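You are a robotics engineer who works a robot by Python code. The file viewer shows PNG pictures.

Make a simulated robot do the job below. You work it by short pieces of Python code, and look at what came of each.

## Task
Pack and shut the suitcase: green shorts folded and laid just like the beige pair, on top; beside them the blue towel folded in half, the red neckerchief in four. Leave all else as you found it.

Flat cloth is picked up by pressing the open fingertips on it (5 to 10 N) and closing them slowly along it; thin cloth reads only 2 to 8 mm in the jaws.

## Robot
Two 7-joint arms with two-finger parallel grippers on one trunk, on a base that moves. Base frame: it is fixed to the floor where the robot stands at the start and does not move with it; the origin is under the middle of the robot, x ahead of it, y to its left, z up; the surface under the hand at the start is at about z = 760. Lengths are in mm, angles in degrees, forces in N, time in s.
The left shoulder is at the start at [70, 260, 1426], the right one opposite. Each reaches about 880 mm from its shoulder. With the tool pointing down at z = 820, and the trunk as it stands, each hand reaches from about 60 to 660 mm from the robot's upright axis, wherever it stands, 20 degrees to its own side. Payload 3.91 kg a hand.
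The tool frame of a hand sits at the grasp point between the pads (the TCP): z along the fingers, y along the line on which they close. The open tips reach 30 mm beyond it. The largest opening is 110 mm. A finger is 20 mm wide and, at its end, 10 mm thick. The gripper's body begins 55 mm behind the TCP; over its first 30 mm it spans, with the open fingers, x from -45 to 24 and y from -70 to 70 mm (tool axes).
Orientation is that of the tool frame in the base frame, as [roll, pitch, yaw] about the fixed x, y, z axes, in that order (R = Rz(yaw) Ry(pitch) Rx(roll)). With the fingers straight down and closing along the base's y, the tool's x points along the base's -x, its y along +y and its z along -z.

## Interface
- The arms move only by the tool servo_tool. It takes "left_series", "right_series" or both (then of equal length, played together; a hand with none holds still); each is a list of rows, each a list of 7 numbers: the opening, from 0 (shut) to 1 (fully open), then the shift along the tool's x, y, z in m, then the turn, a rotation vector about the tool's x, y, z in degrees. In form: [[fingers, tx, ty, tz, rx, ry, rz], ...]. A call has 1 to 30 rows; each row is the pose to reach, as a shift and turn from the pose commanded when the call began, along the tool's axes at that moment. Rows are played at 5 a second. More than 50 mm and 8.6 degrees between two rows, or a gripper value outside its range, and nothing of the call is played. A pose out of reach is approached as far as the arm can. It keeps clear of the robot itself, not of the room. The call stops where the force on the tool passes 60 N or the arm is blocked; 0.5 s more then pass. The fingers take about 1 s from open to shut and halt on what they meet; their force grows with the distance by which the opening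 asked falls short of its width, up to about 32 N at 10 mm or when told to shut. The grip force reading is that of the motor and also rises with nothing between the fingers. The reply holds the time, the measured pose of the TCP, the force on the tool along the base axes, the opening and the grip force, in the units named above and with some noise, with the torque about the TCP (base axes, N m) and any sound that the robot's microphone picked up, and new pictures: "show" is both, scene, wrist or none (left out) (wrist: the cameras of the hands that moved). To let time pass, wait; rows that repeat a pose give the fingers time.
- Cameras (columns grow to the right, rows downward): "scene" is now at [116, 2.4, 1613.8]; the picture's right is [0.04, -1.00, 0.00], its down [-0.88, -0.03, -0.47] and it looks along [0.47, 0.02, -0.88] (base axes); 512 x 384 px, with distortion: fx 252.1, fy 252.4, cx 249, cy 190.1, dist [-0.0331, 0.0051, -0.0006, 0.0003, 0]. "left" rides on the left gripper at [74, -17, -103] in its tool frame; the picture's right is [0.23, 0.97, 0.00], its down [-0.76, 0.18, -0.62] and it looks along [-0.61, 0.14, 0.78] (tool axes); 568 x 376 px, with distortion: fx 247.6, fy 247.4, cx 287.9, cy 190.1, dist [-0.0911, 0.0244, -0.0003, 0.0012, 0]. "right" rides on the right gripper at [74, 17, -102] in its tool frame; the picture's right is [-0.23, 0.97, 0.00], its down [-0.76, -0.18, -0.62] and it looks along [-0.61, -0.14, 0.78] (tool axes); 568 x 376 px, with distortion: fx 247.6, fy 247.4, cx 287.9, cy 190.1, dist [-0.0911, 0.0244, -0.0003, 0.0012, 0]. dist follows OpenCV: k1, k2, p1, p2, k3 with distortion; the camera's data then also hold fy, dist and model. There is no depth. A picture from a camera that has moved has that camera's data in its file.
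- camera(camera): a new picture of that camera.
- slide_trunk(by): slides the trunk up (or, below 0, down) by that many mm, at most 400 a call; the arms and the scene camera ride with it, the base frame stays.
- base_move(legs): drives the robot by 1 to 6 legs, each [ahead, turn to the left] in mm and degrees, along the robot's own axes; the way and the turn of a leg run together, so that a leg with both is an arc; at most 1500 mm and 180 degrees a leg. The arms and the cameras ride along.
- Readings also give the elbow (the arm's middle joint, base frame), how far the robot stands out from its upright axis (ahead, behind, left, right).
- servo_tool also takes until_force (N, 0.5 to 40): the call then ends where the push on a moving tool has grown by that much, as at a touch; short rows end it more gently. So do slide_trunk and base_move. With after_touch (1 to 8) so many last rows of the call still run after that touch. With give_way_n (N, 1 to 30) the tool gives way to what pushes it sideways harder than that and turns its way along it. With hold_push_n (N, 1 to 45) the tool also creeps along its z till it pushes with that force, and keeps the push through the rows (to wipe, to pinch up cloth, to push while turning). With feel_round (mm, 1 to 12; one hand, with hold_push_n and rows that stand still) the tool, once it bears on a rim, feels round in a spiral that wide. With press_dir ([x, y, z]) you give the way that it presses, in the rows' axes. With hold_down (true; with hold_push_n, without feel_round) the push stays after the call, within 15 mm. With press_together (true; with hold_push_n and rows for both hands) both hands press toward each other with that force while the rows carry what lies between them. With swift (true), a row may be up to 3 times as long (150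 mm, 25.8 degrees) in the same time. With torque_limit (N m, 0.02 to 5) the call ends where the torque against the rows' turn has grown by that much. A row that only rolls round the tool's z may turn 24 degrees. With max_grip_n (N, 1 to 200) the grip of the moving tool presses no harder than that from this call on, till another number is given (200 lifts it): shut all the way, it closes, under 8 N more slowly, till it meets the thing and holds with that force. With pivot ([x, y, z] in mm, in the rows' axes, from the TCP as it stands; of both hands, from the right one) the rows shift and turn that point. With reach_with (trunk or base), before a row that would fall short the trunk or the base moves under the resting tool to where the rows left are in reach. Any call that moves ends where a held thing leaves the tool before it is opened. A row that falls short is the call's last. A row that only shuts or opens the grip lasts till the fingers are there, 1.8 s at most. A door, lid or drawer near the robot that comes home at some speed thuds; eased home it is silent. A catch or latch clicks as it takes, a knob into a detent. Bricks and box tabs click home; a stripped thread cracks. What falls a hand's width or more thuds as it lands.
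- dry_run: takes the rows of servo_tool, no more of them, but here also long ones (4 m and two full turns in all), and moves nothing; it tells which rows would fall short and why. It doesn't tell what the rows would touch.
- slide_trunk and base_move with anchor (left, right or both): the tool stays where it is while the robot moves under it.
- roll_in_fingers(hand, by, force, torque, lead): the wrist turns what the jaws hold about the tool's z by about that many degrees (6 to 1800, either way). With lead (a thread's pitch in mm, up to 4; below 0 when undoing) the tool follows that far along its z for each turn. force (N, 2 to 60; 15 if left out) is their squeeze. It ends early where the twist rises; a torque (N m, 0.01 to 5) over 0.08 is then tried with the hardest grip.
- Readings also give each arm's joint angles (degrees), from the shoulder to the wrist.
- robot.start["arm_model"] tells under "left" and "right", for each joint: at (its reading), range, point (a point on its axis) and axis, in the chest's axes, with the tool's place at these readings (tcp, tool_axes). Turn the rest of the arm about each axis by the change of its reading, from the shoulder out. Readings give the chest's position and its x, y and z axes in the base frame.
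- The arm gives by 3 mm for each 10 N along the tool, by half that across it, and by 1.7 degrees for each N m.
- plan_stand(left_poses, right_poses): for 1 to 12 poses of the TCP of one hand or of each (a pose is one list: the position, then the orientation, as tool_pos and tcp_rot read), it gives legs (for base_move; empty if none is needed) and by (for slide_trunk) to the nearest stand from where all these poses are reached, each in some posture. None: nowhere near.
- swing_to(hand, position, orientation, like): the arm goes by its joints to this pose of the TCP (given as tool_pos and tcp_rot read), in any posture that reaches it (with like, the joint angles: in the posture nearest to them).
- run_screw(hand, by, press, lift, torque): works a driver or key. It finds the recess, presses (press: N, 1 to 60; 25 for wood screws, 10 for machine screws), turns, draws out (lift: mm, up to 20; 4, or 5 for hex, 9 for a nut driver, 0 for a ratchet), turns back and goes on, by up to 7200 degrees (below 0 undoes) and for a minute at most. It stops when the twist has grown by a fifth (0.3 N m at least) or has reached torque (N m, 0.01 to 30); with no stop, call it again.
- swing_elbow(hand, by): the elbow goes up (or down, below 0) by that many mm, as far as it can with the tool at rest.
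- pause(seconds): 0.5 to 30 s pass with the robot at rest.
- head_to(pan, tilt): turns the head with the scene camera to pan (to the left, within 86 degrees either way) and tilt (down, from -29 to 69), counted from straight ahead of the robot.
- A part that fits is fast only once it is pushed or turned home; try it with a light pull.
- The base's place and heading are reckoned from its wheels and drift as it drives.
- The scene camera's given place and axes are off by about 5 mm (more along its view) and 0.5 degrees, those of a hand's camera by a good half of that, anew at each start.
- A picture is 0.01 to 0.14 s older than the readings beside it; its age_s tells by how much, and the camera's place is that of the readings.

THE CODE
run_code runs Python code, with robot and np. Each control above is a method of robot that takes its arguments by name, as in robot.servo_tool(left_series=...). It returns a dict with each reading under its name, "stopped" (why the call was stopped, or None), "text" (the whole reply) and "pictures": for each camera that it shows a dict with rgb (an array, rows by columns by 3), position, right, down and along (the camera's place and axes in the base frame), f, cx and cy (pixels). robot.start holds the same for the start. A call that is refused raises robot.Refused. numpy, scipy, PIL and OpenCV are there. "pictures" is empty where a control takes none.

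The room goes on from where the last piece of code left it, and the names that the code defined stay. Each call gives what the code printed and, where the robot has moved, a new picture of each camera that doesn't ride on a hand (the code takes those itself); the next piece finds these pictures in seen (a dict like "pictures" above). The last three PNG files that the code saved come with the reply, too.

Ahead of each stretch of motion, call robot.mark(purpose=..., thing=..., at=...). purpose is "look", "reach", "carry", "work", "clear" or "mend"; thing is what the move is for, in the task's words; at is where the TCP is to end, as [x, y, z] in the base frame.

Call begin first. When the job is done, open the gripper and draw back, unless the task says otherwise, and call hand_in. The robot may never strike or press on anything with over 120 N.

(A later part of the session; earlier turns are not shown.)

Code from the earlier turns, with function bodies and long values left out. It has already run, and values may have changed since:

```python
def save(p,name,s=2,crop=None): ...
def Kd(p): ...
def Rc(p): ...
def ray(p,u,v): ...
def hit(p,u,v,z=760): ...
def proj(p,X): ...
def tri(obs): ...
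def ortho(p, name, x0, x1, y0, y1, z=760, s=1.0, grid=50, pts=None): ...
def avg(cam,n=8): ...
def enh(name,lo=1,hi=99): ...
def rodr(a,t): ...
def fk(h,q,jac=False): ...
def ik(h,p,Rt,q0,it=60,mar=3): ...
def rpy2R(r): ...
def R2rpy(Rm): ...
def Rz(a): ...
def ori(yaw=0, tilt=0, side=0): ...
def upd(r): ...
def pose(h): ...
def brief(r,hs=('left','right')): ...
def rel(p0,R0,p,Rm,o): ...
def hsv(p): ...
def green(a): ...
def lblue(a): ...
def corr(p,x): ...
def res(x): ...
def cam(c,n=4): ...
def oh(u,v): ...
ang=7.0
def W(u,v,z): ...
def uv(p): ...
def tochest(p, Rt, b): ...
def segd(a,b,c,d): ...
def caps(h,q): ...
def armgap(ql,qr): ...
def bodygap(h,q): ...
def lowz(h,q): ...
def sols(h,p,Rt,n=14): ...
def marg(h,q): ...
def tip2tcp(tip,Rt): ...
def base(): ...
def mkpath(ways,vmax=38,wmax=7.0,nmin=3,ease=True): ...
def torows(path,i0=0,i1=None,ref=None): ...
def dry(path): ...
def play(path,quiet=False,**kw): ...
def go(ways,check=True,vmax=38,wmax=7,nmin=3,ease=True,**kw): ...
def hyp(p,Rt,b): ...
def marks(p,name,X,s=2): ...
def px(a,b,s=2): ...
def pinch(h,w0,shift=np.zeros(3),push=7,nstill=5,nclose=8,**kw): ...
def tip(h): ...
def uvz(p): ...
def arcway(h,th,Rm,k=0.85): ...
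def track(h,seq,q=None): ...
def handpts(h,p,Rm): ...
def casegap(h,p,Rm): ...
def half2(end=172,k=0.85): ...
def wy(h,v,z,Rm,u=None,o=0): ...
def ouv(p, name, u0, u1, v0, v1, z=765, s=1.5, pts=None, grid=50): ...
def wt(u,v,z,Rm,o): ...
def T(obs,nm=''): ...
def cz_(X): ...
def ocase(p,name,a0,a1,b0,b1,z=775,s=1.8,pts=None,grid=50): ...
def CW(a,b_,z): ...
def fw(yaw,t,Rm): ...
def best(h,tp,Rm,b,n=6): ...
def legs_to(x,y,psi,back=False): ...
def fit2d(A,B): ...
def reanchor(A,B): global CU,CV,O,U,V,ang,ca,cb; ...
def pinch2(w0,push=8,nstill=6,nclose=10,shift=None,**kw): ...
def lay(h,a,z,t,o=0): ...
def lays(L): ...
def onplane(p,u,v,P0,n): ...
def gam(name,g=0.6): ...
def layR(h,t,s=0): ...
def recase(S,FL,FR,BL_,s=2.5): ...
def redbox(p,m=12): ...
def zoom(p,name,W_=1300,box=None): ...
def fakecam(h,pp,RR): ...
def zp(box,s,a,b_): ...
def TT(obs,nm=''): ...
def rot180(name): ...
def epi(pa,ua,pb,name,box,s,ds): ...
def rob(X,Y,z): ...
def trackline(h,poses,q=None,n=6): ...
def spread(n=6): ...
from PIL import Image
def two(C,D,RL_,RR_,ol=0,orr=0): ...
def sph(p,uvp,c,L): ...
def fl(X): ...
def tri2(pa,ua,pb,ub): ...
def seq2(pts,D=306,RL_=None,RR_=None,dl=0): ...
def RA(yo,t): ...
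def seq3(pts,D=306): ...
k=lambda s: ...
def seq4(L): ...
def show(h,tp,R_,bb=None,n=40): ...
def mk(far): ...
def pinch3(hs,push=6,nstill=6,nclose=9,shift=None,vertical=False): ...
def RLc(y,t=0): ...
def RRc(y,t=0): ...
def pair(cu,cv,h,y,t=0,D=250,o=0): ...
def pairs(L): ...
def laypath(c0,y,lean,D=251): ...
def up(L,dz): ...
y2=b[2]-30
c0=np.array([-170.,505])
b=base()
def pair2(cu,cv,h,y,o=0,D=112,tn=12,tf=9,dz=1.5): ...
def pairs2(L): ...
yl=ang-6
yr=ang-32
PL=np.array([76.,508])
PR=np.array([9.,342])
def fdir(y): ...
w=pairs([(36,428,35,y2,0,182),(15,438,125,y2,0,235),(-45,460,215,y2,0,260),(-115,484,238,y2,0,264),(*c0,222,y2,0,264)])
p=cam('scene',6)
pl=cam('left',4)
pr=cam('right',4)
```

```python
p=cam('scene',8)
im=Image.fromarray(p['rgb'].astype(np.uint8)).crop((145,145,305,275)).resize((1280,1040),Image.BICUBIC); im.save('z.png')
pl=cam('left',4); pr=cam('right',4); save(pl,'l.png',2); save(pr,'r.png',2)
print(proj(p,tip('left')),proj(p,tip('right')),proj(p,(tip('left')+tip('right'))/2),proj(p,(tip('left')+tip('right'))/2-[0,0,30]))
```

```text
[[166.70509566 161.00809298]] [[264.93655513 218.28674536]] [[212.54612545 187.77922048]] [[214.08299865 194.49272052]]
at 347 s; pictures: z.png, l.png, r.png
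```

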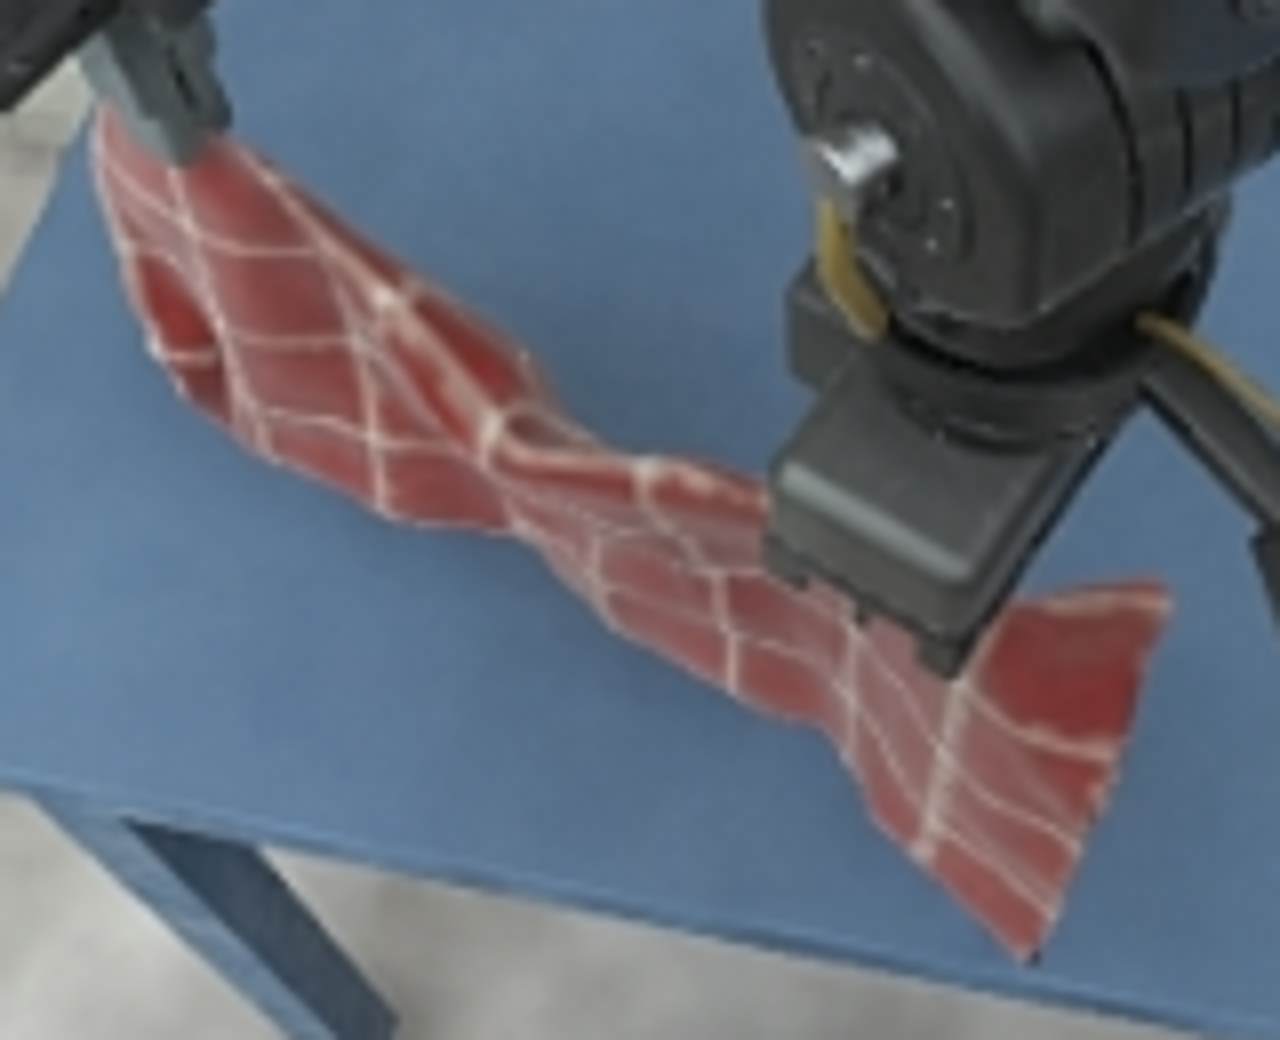

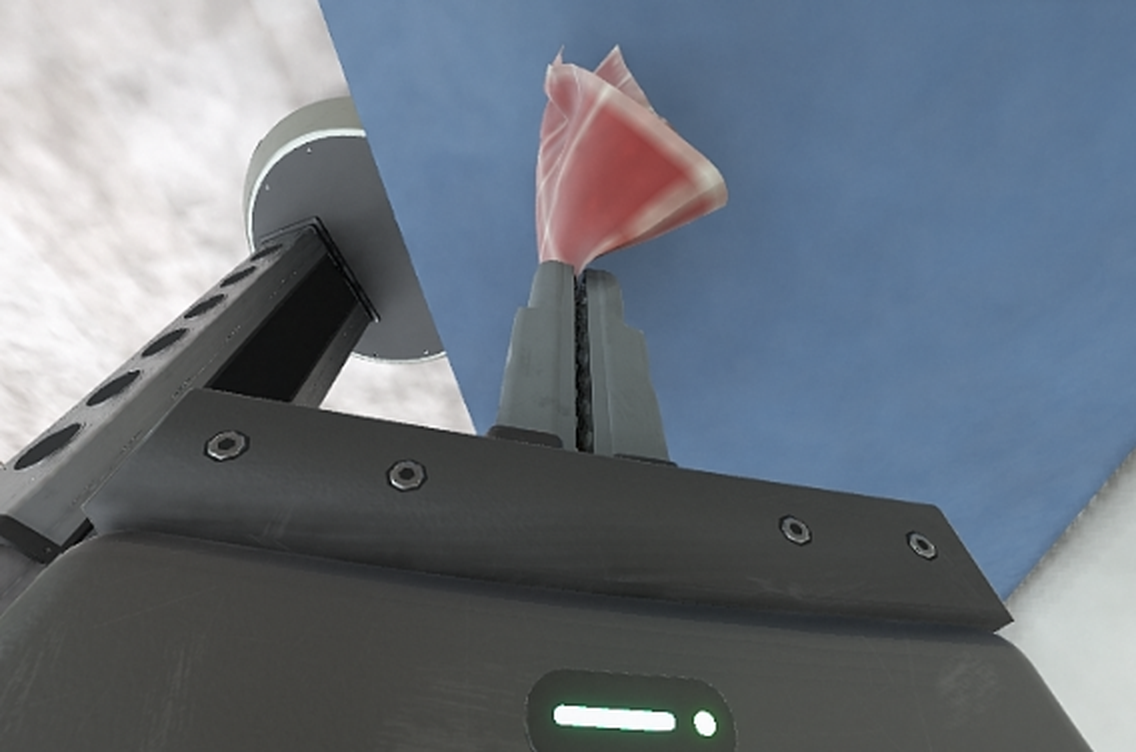

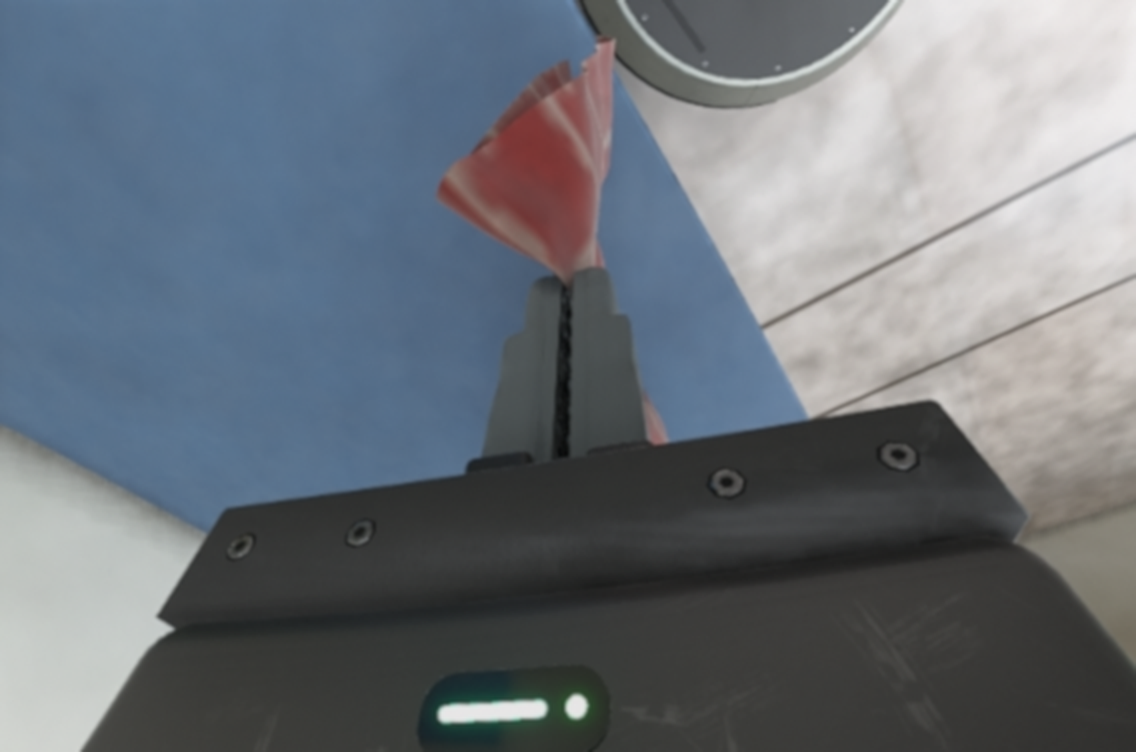

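```python
y2=b[2]-28; a_=np.radians(y2-ang); d2=np.array([-np.sin(a_),np.cos(a_)]); f2=np.array([np.cos(a_),np.sin(a_)])
c0=np.array([-170.,505])
L=laypath(c0,y2,0,283)
cF=c0+f2*198
print(dry(mkpath(pairs(L+[(*(cF+f2*18),8,y2,0,283)]),22,8)))
r=go(pairs([(*c0,208,y2,0,283)]),vmax=6)
p=cam('scene',8)
im=Image.fromarray(p['rgb'].astype(np.uint8)).crop((145,145,305,275)).resize((1280,1040),Image.BICUBIC); im.save('z.png')
pl=cam('left',4); pr=cam('right',4); save(pl,'l.png',2); save(pr,'r.png',2)
```

```text
every row is in reach
t 347.9 stopped None base [-15.8, 195.4, 13.1] chest z 1262.5
  left [381.7, 508.2, 997.6] [-179.9, 0.1, 74.7] F [-0.2, -0.4, -0.1] open 1.9 32.1 q [106.2, 30.2, -114.6, 119.1, -69.1, 4.5, 58.1] elb [278.0, 704.0, 1345.0]
  right [309.1, 235.1, 997.4] [179.9, -0.1, -104.8] F [0.2, 1.2, 0.2] open 1.9 18.4 q [103.8, -0.8, -104.8, 131.0, -69.7, 0.9, 158.1] elb [464.0, 78.0, 1345.0]
  # left joints allow a turn about the tool's z of: [230.0, -110.0]
  # right joints allow a turn about the tool's z of: [10.0, -330.0]
  rows 4 err {'left': [-0.2, -0.4, -0.4], 'right': [-0.1, -0.0, -0.6]}
at 349 s; pictures: scene, z.png, l.png, r.png
```

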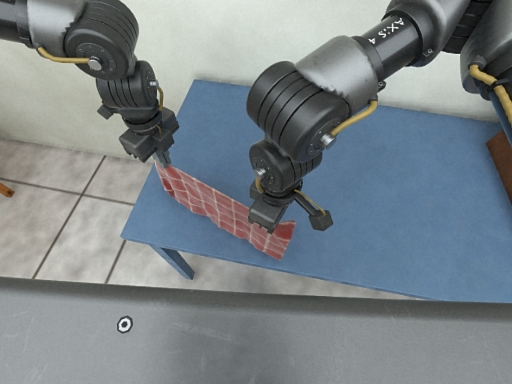

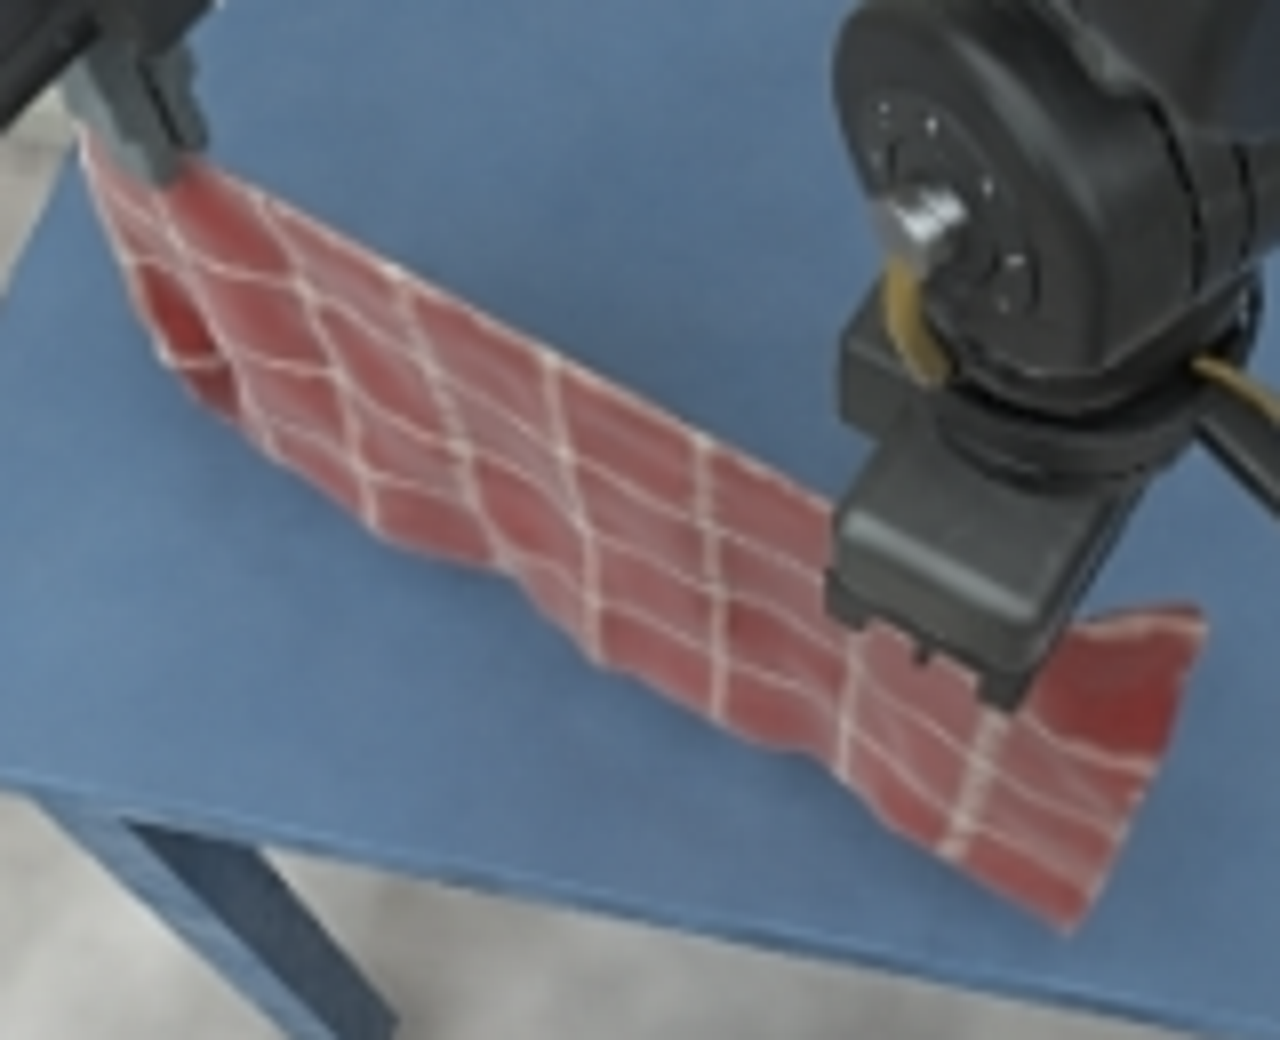

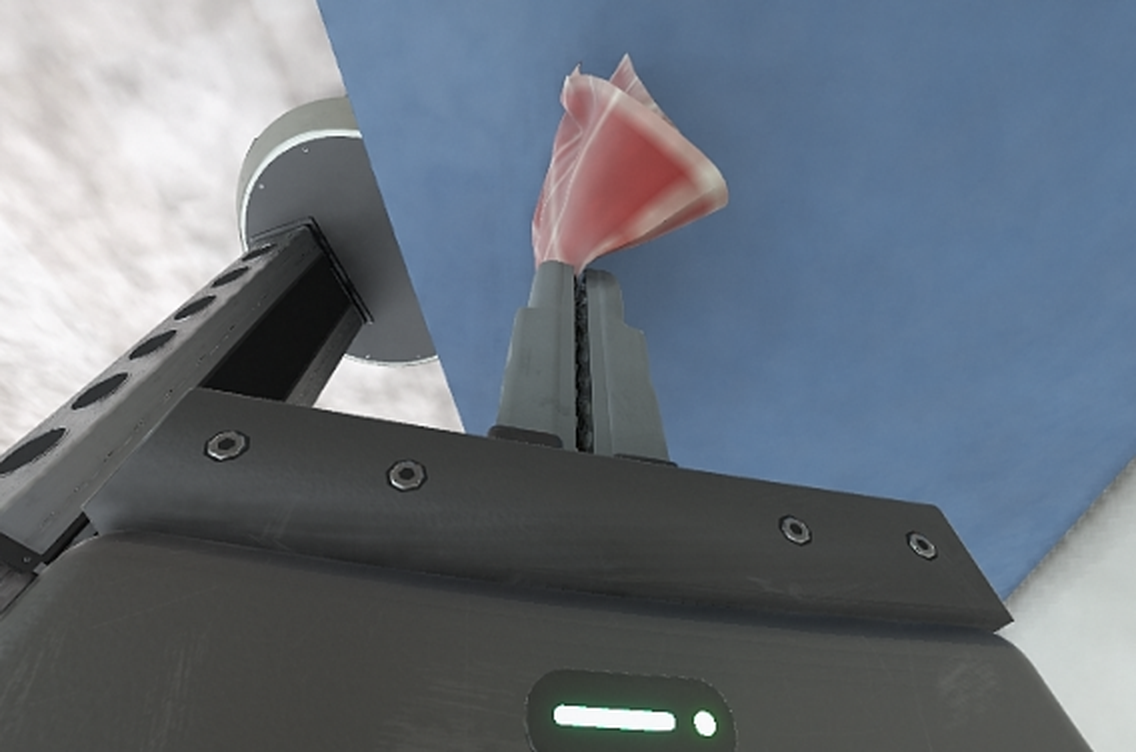

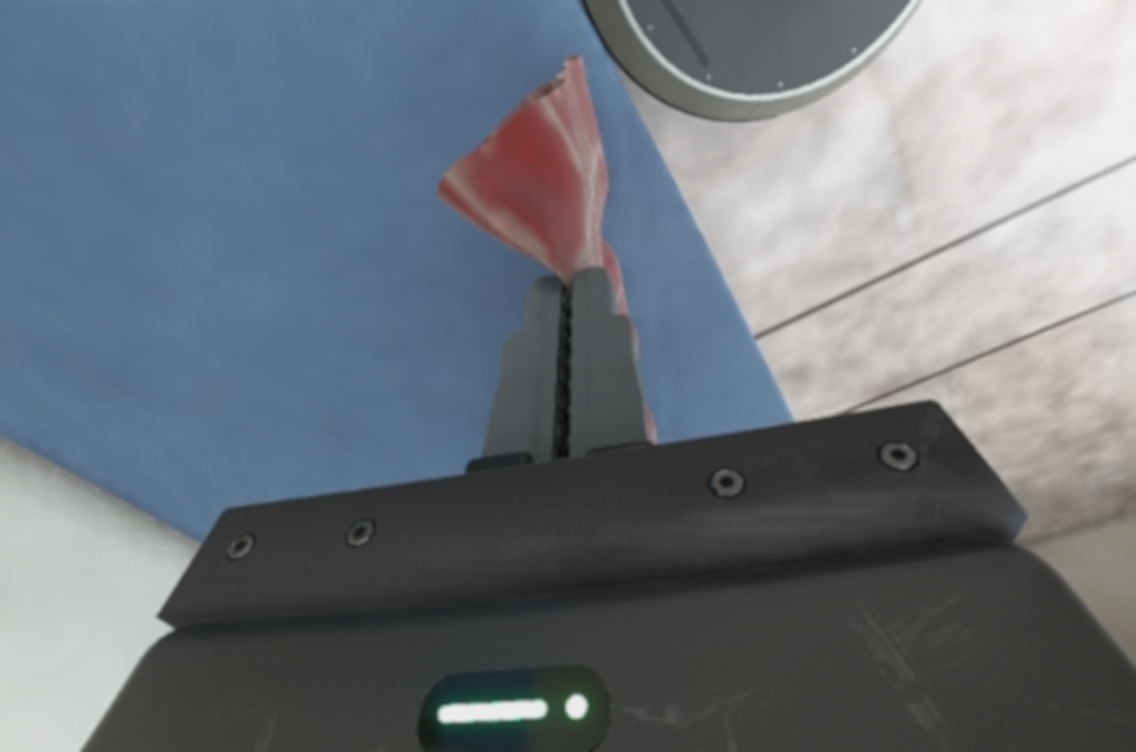

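```python
L=laypath(c0,y2,0,281)
robot.mark(purpose="mend",thing="red neckerchief",at=[float(x) for x in pairs(L[-1:])['right'][-1][0]])
r=go(pairs([(*(c0+f2*3),188,y2,0,282)]+L[2:]),vmax=15)
p=cam('scene',6); save(p,'s.png',2.5)
ouv(p,'o.png',-280,170,220,740,763,1.9)
```

```text
t 353.9 stopped None base [-15.8, 195.4, 13.1] chest z 1264.3
  left [574.3, 458.4, 800.1] [179.7, -0.1, 75.2] F [-0.3, -0.8, -0.1] open 1.9 32.7 q [79.1, -3.4, -128.0, 39.6, -55.8, 19.6, 24.9] elb [361.0, 504.0, 1175.0]
  right [501.0, 185.6, 799.5] [179.8, -0.1, -104.8] F [0.4, 1.3, 0.3] open 1.9 18.1 q [82.5, 11.9, -122.1, 86.7, -56.1, -5.4, 103.3] elb [485.0, -6.0, 1199.0]
  # left joints allow a turn about the tool's z of: [210.0, -190.0]
  # right joints allow a turn about the tool's z of: [80.0, -280.0]
  rows 23 err {'left': [1.3, 1.6, 1.1], 'right': [0.2, 0.4, 0.5]}
at 354 s; pictures: scene, s.png, o.png
```

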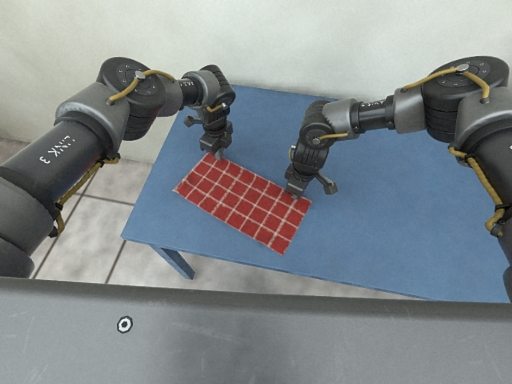

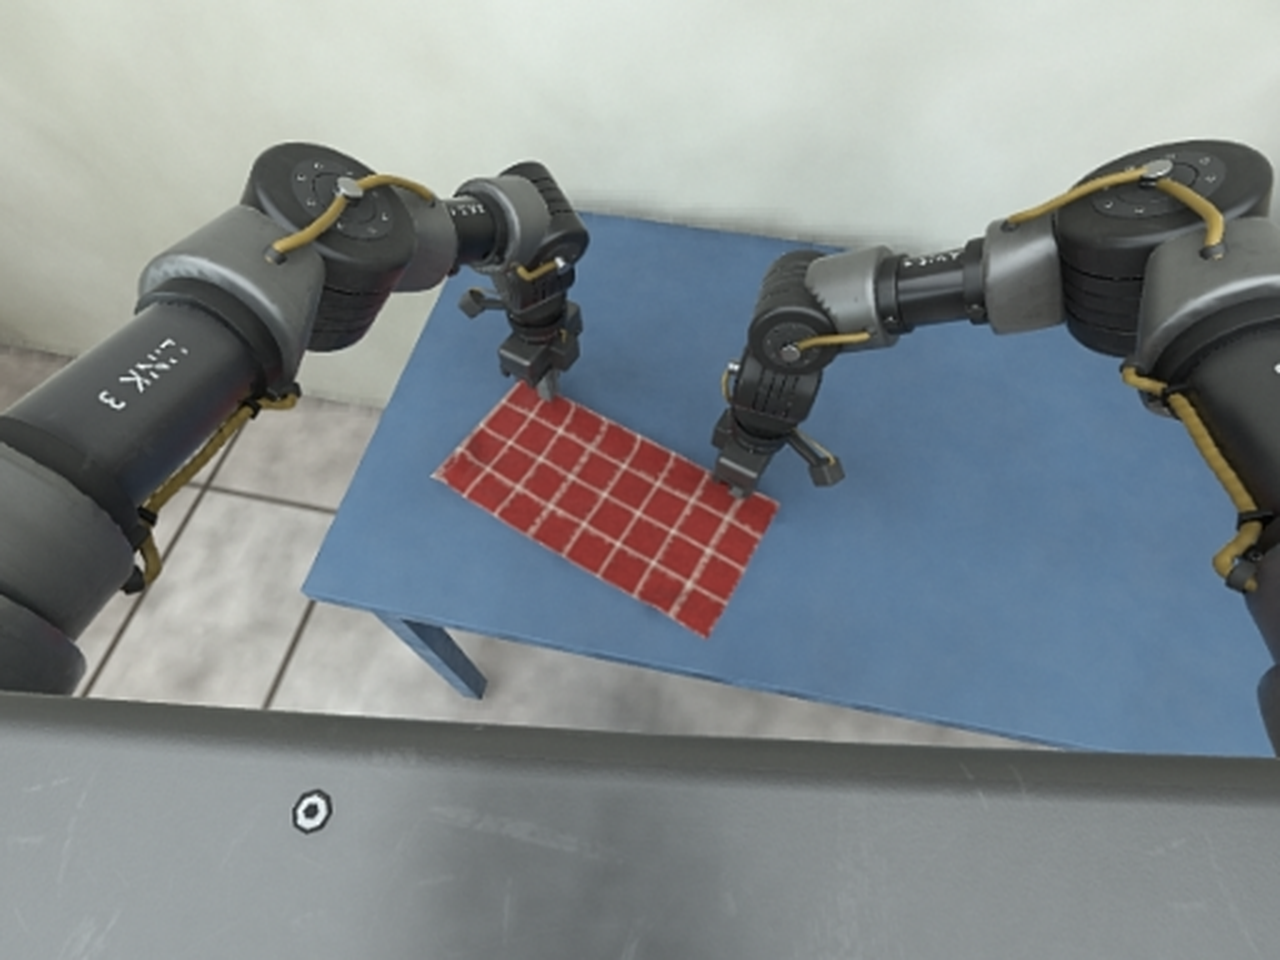

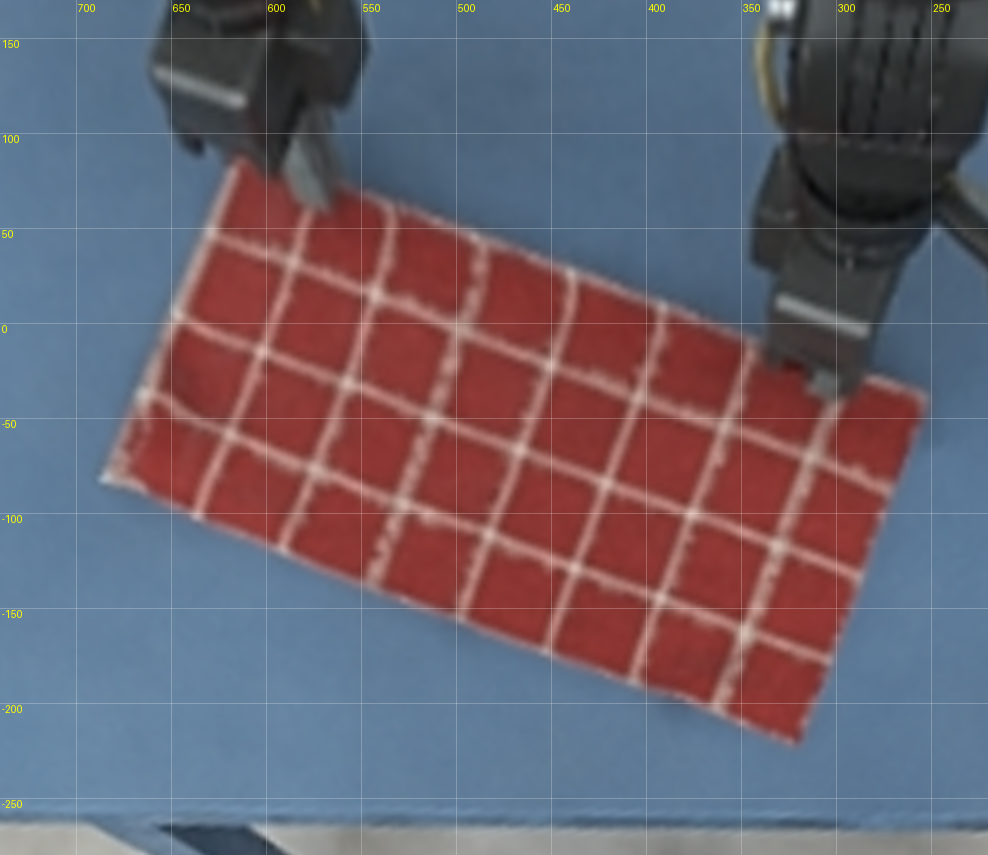

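```python
wrel=pairs([(*(cF+f2*2),8,y2,0,281,16),(*(cF+f2*16),8,y2,0,281,24),(*(cF+f2*14),42,y2,0,281,36)])
robot.mark(purpose="clear",thing="red neckerchief",at=[float(x) for x in wrel['right'][-1][0]])
r=go(wrel,vmax=9)
c3=np.array([-66.,468.5]); y3=ang-19.5
a_=np.radians(y3-ang); f3=np.array([np.cos(a_),np.sin(a_)]); d3=np.array([-f3[1],f3[0]])
wp=pairs2([(*c3,38,y3,86,116,10,7),(*c3,12,y3,86,116,10,7)])
pn,pf=c3-f3*58,c3+f3*58
wp['left'].insert(0,wt(*(pn+d3*80+f3*10),828,ori(y3-20,9),76))
wp['right'].insert(0,wt(*(pf-d3*70+f3*10),828,ori(y3+160,6),76))
robot.mark(purpose="reach",thing="red neckerchief",at=[float(x) for x in wp['right'][-1][0]])
r=go(wp,vmax=22,wmax=8)
print(uvz(tip('left')),uvz(tip('right')),pn,pf)
p=cam('scene',4); save(p,'s.png',2.5)
pl=cam('left',4); pr=cam('right',4)
ouv(pl,'l.png',-200,0,390,590,763,4,None,20)
ouv(pr,'r.png',-100,100,350,550,763,4,None,20)
```

```text
t 355.7 stopped None base [-15.8, 195.4, 13.1] chest z 1262.7
  left [586.6, 453.3, 831.5] [-179.9, 0.1, 75.3] F [0.0, 0.3, -0.2] open 34.9 0.0 q [81.9, -4.9, -127.6, 37.5, -59.2, 22.8, 23.6] elb [366.0, 495.0, 1191.0]
  right [513.7, 181.5, 832.5] [-179.8, 0.1, -104.9] F [-0.2, 0.6, 0.5] open 36.4 0.1 q [86.7, 13.4, -121.4, 89.5, -57.7, -3.2, 104.3] elb [490.0, -15.0, 1225.0]
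  # left joints allow a turn about the tool's z of: [210.0, -170.0]
  # right joints allow a turn about the tool's z of: [70.0, -280.0]
  rows 7 err {'left': [0.1, 0.1, -0.5], 'right': [-0.6, -0.1, 0.5]}
t 359.8 stopped None base [-15.8, 195.4, 13.1] chest z 1262.4
  left [391.1, 360.5, 802.6] [179.9, 9.9, 166.0] F [0.0, 0.3, 0.1] open 85.9 0.0 q [71.4, 12.2, -106.6, 101.7, -68.1, -30.6, 149.3] elb [326.0, 597.0, 1134.0]
  right [512.6, 330.0, 802.8] [180.0, 7.0, -14.4] F [-0.5, 0.2, 0.0] open 84.3 0.1 q [79.9, -11.2, -124.0, 51.2, -57.5, 18.0, 6.4] elb [438.0, 137.0, 1181.0]
  # left joints allow a turn about the tool's z of: [330.0, -30.0]
  # right joints allow a turn about the tool's z of: [210.0, -190.0]
  rows 18 err {'left': [-0.1, -0.2, -0.4], 'right': [0.3, -0.1, -0.5]}
[-120.8  487.8  773. ] [-11. 449. 773.] [-120.67320648  487.86079784] [-11.32679352 449.13920216]
at 360 s; pictures: scene, s.png, l.png, r.png
```

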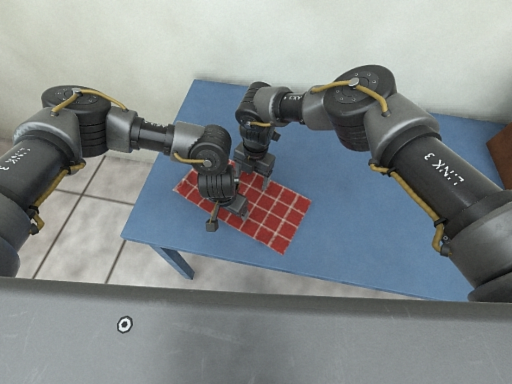

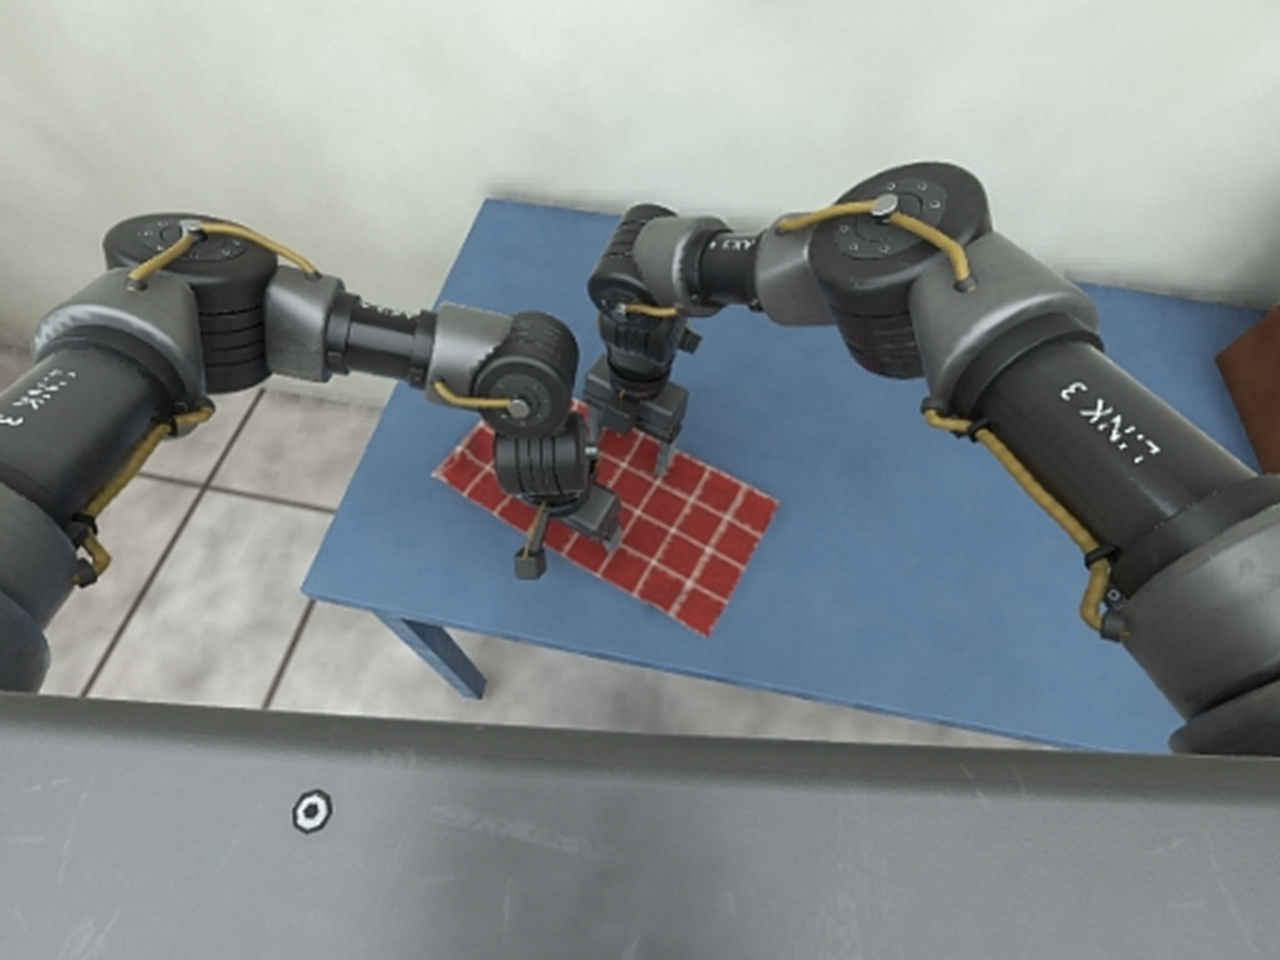

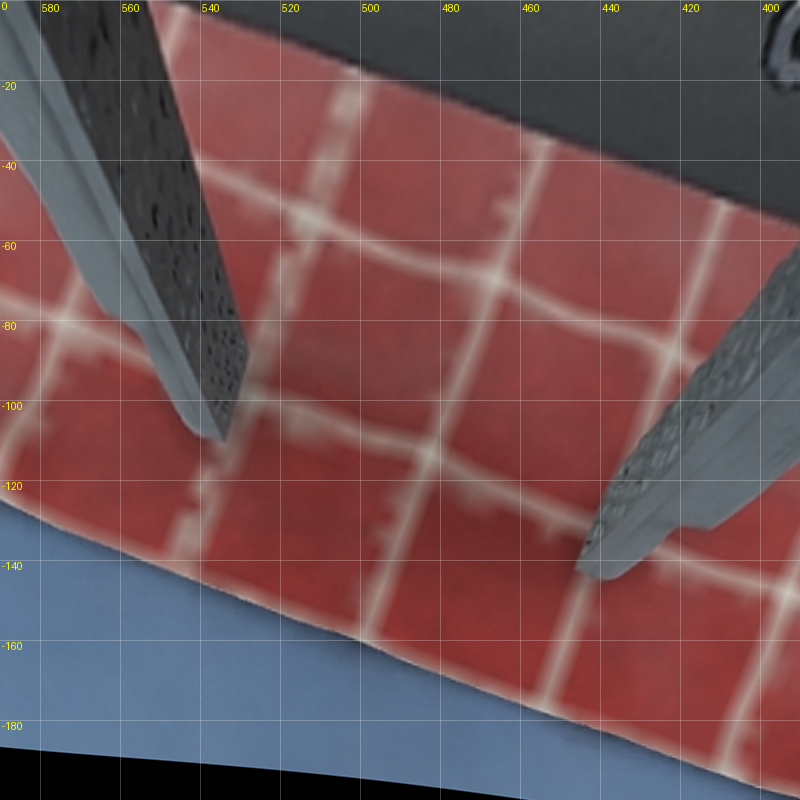

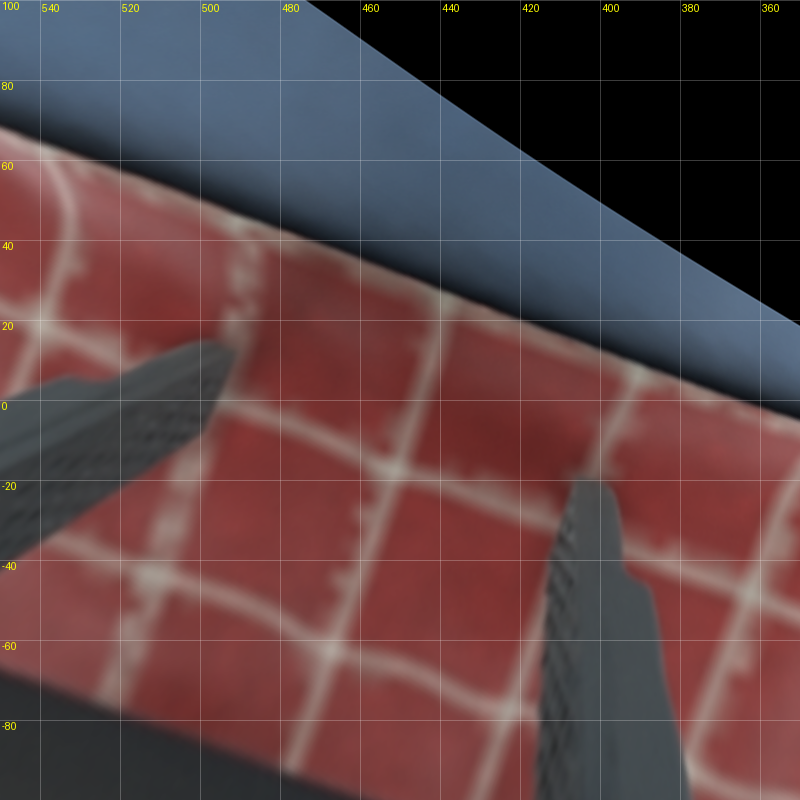

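```python
robot.mark(purpose="work",thing="red neckerchief",at=[float(x) for x in wp['right'][-1][0]])
r=pinch3(('left','right'),8,6,16)
print(uvz(tip('left')),uvz(tip('right')))
p=cam('scene',4); ouv(p,'o.png',-280,170,220,740,763,1.9)
pl=cam('left',6); pr=cam('right',6); save(pl,'l.png',2.2); save(pr,'r.png',2.2)
```

```text
t 377.1 stopped None base [-15.8, 195.4, 13.1] chest z 1262.4
  left [393.3, 359.2, 792.7] [-179.8, 10.2, 165.8] F [0.9, -0.8, 8.0] open 10.7 29.7 q [69.8, 12.5, -105.9, 99.8, -66.9, -31.4, 146.4] elb [322.0, 597.0, 1124.0]
  right [510.6, 330.8, 792.6] [-179.9, 6.7, -14.4] F [0.4, 1.2, 7.6] open 11.2 30.2 q [78.4, -11.9, -124.4, 49.3, -57.2, 17.6, 5.6] elb [434.0, 141.0, 1172.0]
  # left joints allow a turn about the tool's z of: [330.0, -30.0]
  # right joints allow a turn about the tool's z of: [200.0, -190.0]
[-118.7  486.   763.2] [-12.8 450.  762.8]
at 377 s; pictures: scene, o.png, l.png, r.png
```

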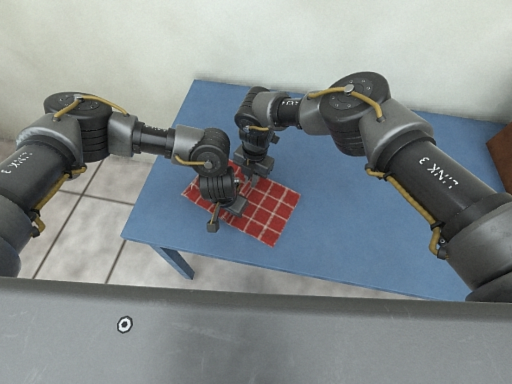

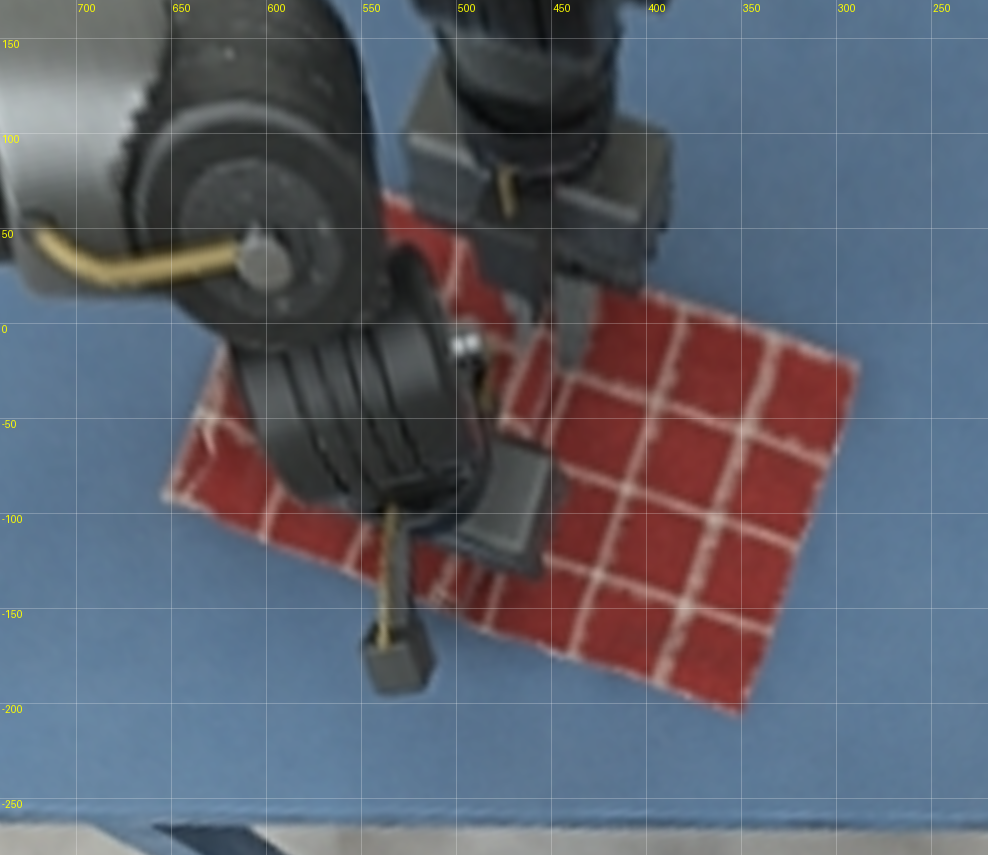

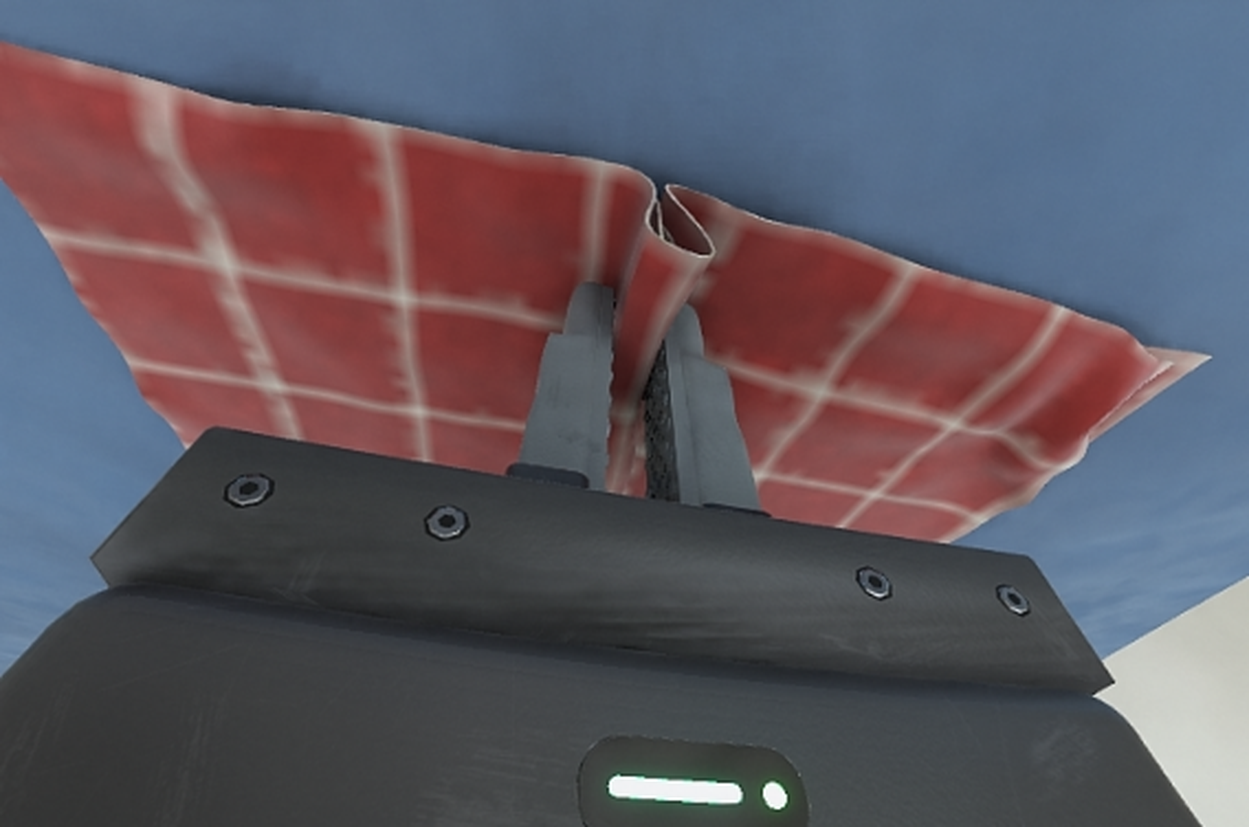

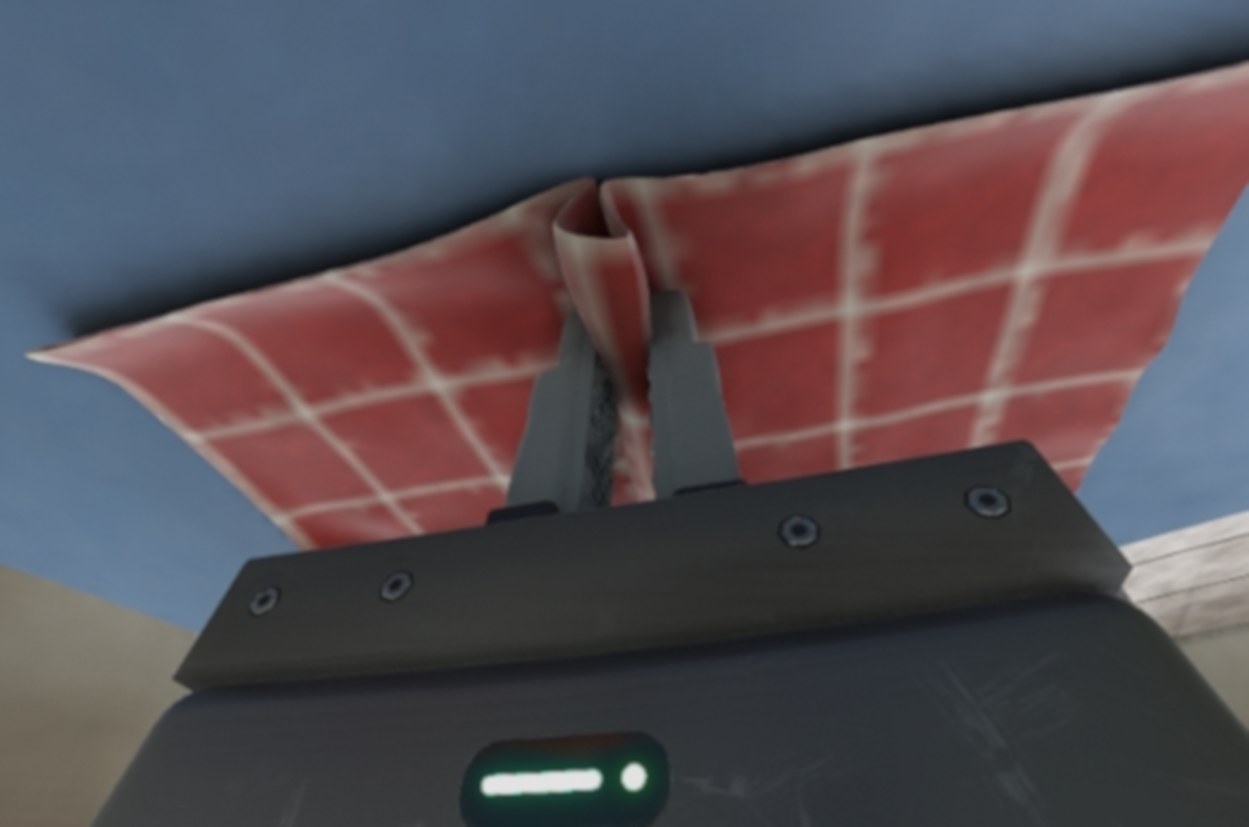

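```python
robot.mark(purpose="carry",thing="red neckerchief",at=[float(x) for x in CW(190,508,810)])
cq=(uvz(tip('left'))[:2]+uvz(tip('right'))[:2])/2
r=go(pairs2([(*cq,4.5,y3,0,112,10,7)]),vmax=1,nmin=4,ease=False)
r=go(pairs2([(*cq,45,y3,0,112,10,7)]),vmax=10)
pl=cam('left',6); pr=cam('right',6); save(pl,'l.png',2.2); save(pr,'r.png',2.2)
```

```text
t 378.3 stopped None base [-15.8, 195.3, 13.1] chest z 1262.3
  left [393.6, 359.8, 792.8] [179.9, 10.0, 165.8] F [0.1, -0.3, 2.3] open 10.5 28.7 q [69.9, 12.2, -106.0, 99.7, -67.4, -31.3, 146.8] elb [323.0, 596.0, 1125.0]
  right [510.3, 329.9, 792.7] [179.9, 7.1, -13.9] F [-0.1, 1.2, 3.3] open 11.2 30.5 q [78.5, -11.8, -124.5, 49.3, -57.3, 18.2, 5.1] elb [434.0, 141.0, 1172.0]
  # left joints allow a turn about the tool's z of: [330.0, -30.0]
  # right joints allow a turn about the tool's z of: [200.0, -190.0]
  rows 4 err {'left': [0.2, 0.1, -2.7], 'right': [-0.3, -0.3, -3.1]}
t 380.0 stopped None base [-15.8, 195.3, 13.1] chest z 1262.3
  left [393.9, 360.8, 835.5] [179.8, 9.9, 165.7] F [0.6, 0.2, 0.2] open 10.5 28.4 q [75.6, 12.1, -105.8, 105.7, -71.2, -27.7, 154.0] elb [335.0, 598.0, 1161.0]
  right [511.6, 330.5, 835.4] [179.8, 7.1, -13.9] F [-0.2, 0.3, 0.4] open 11.2 30.3 q [83.4, -9.4, -120.6, 56.4, -60.6, 17.3, 7.6] elb [448.0, 129.0, 1204.0]
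  # left joints allow a turn about the tool's z of: [340.0, -20.0]
  # right joints allow a turn about the tool's z of: [180.0, -200.0]
  rows 6 err {'left': [0.5, 1.1, -0.5], 'right': [1.0, 0.3, -0.9]}
at 380 s; pictures: scene, l.png, r.png
```

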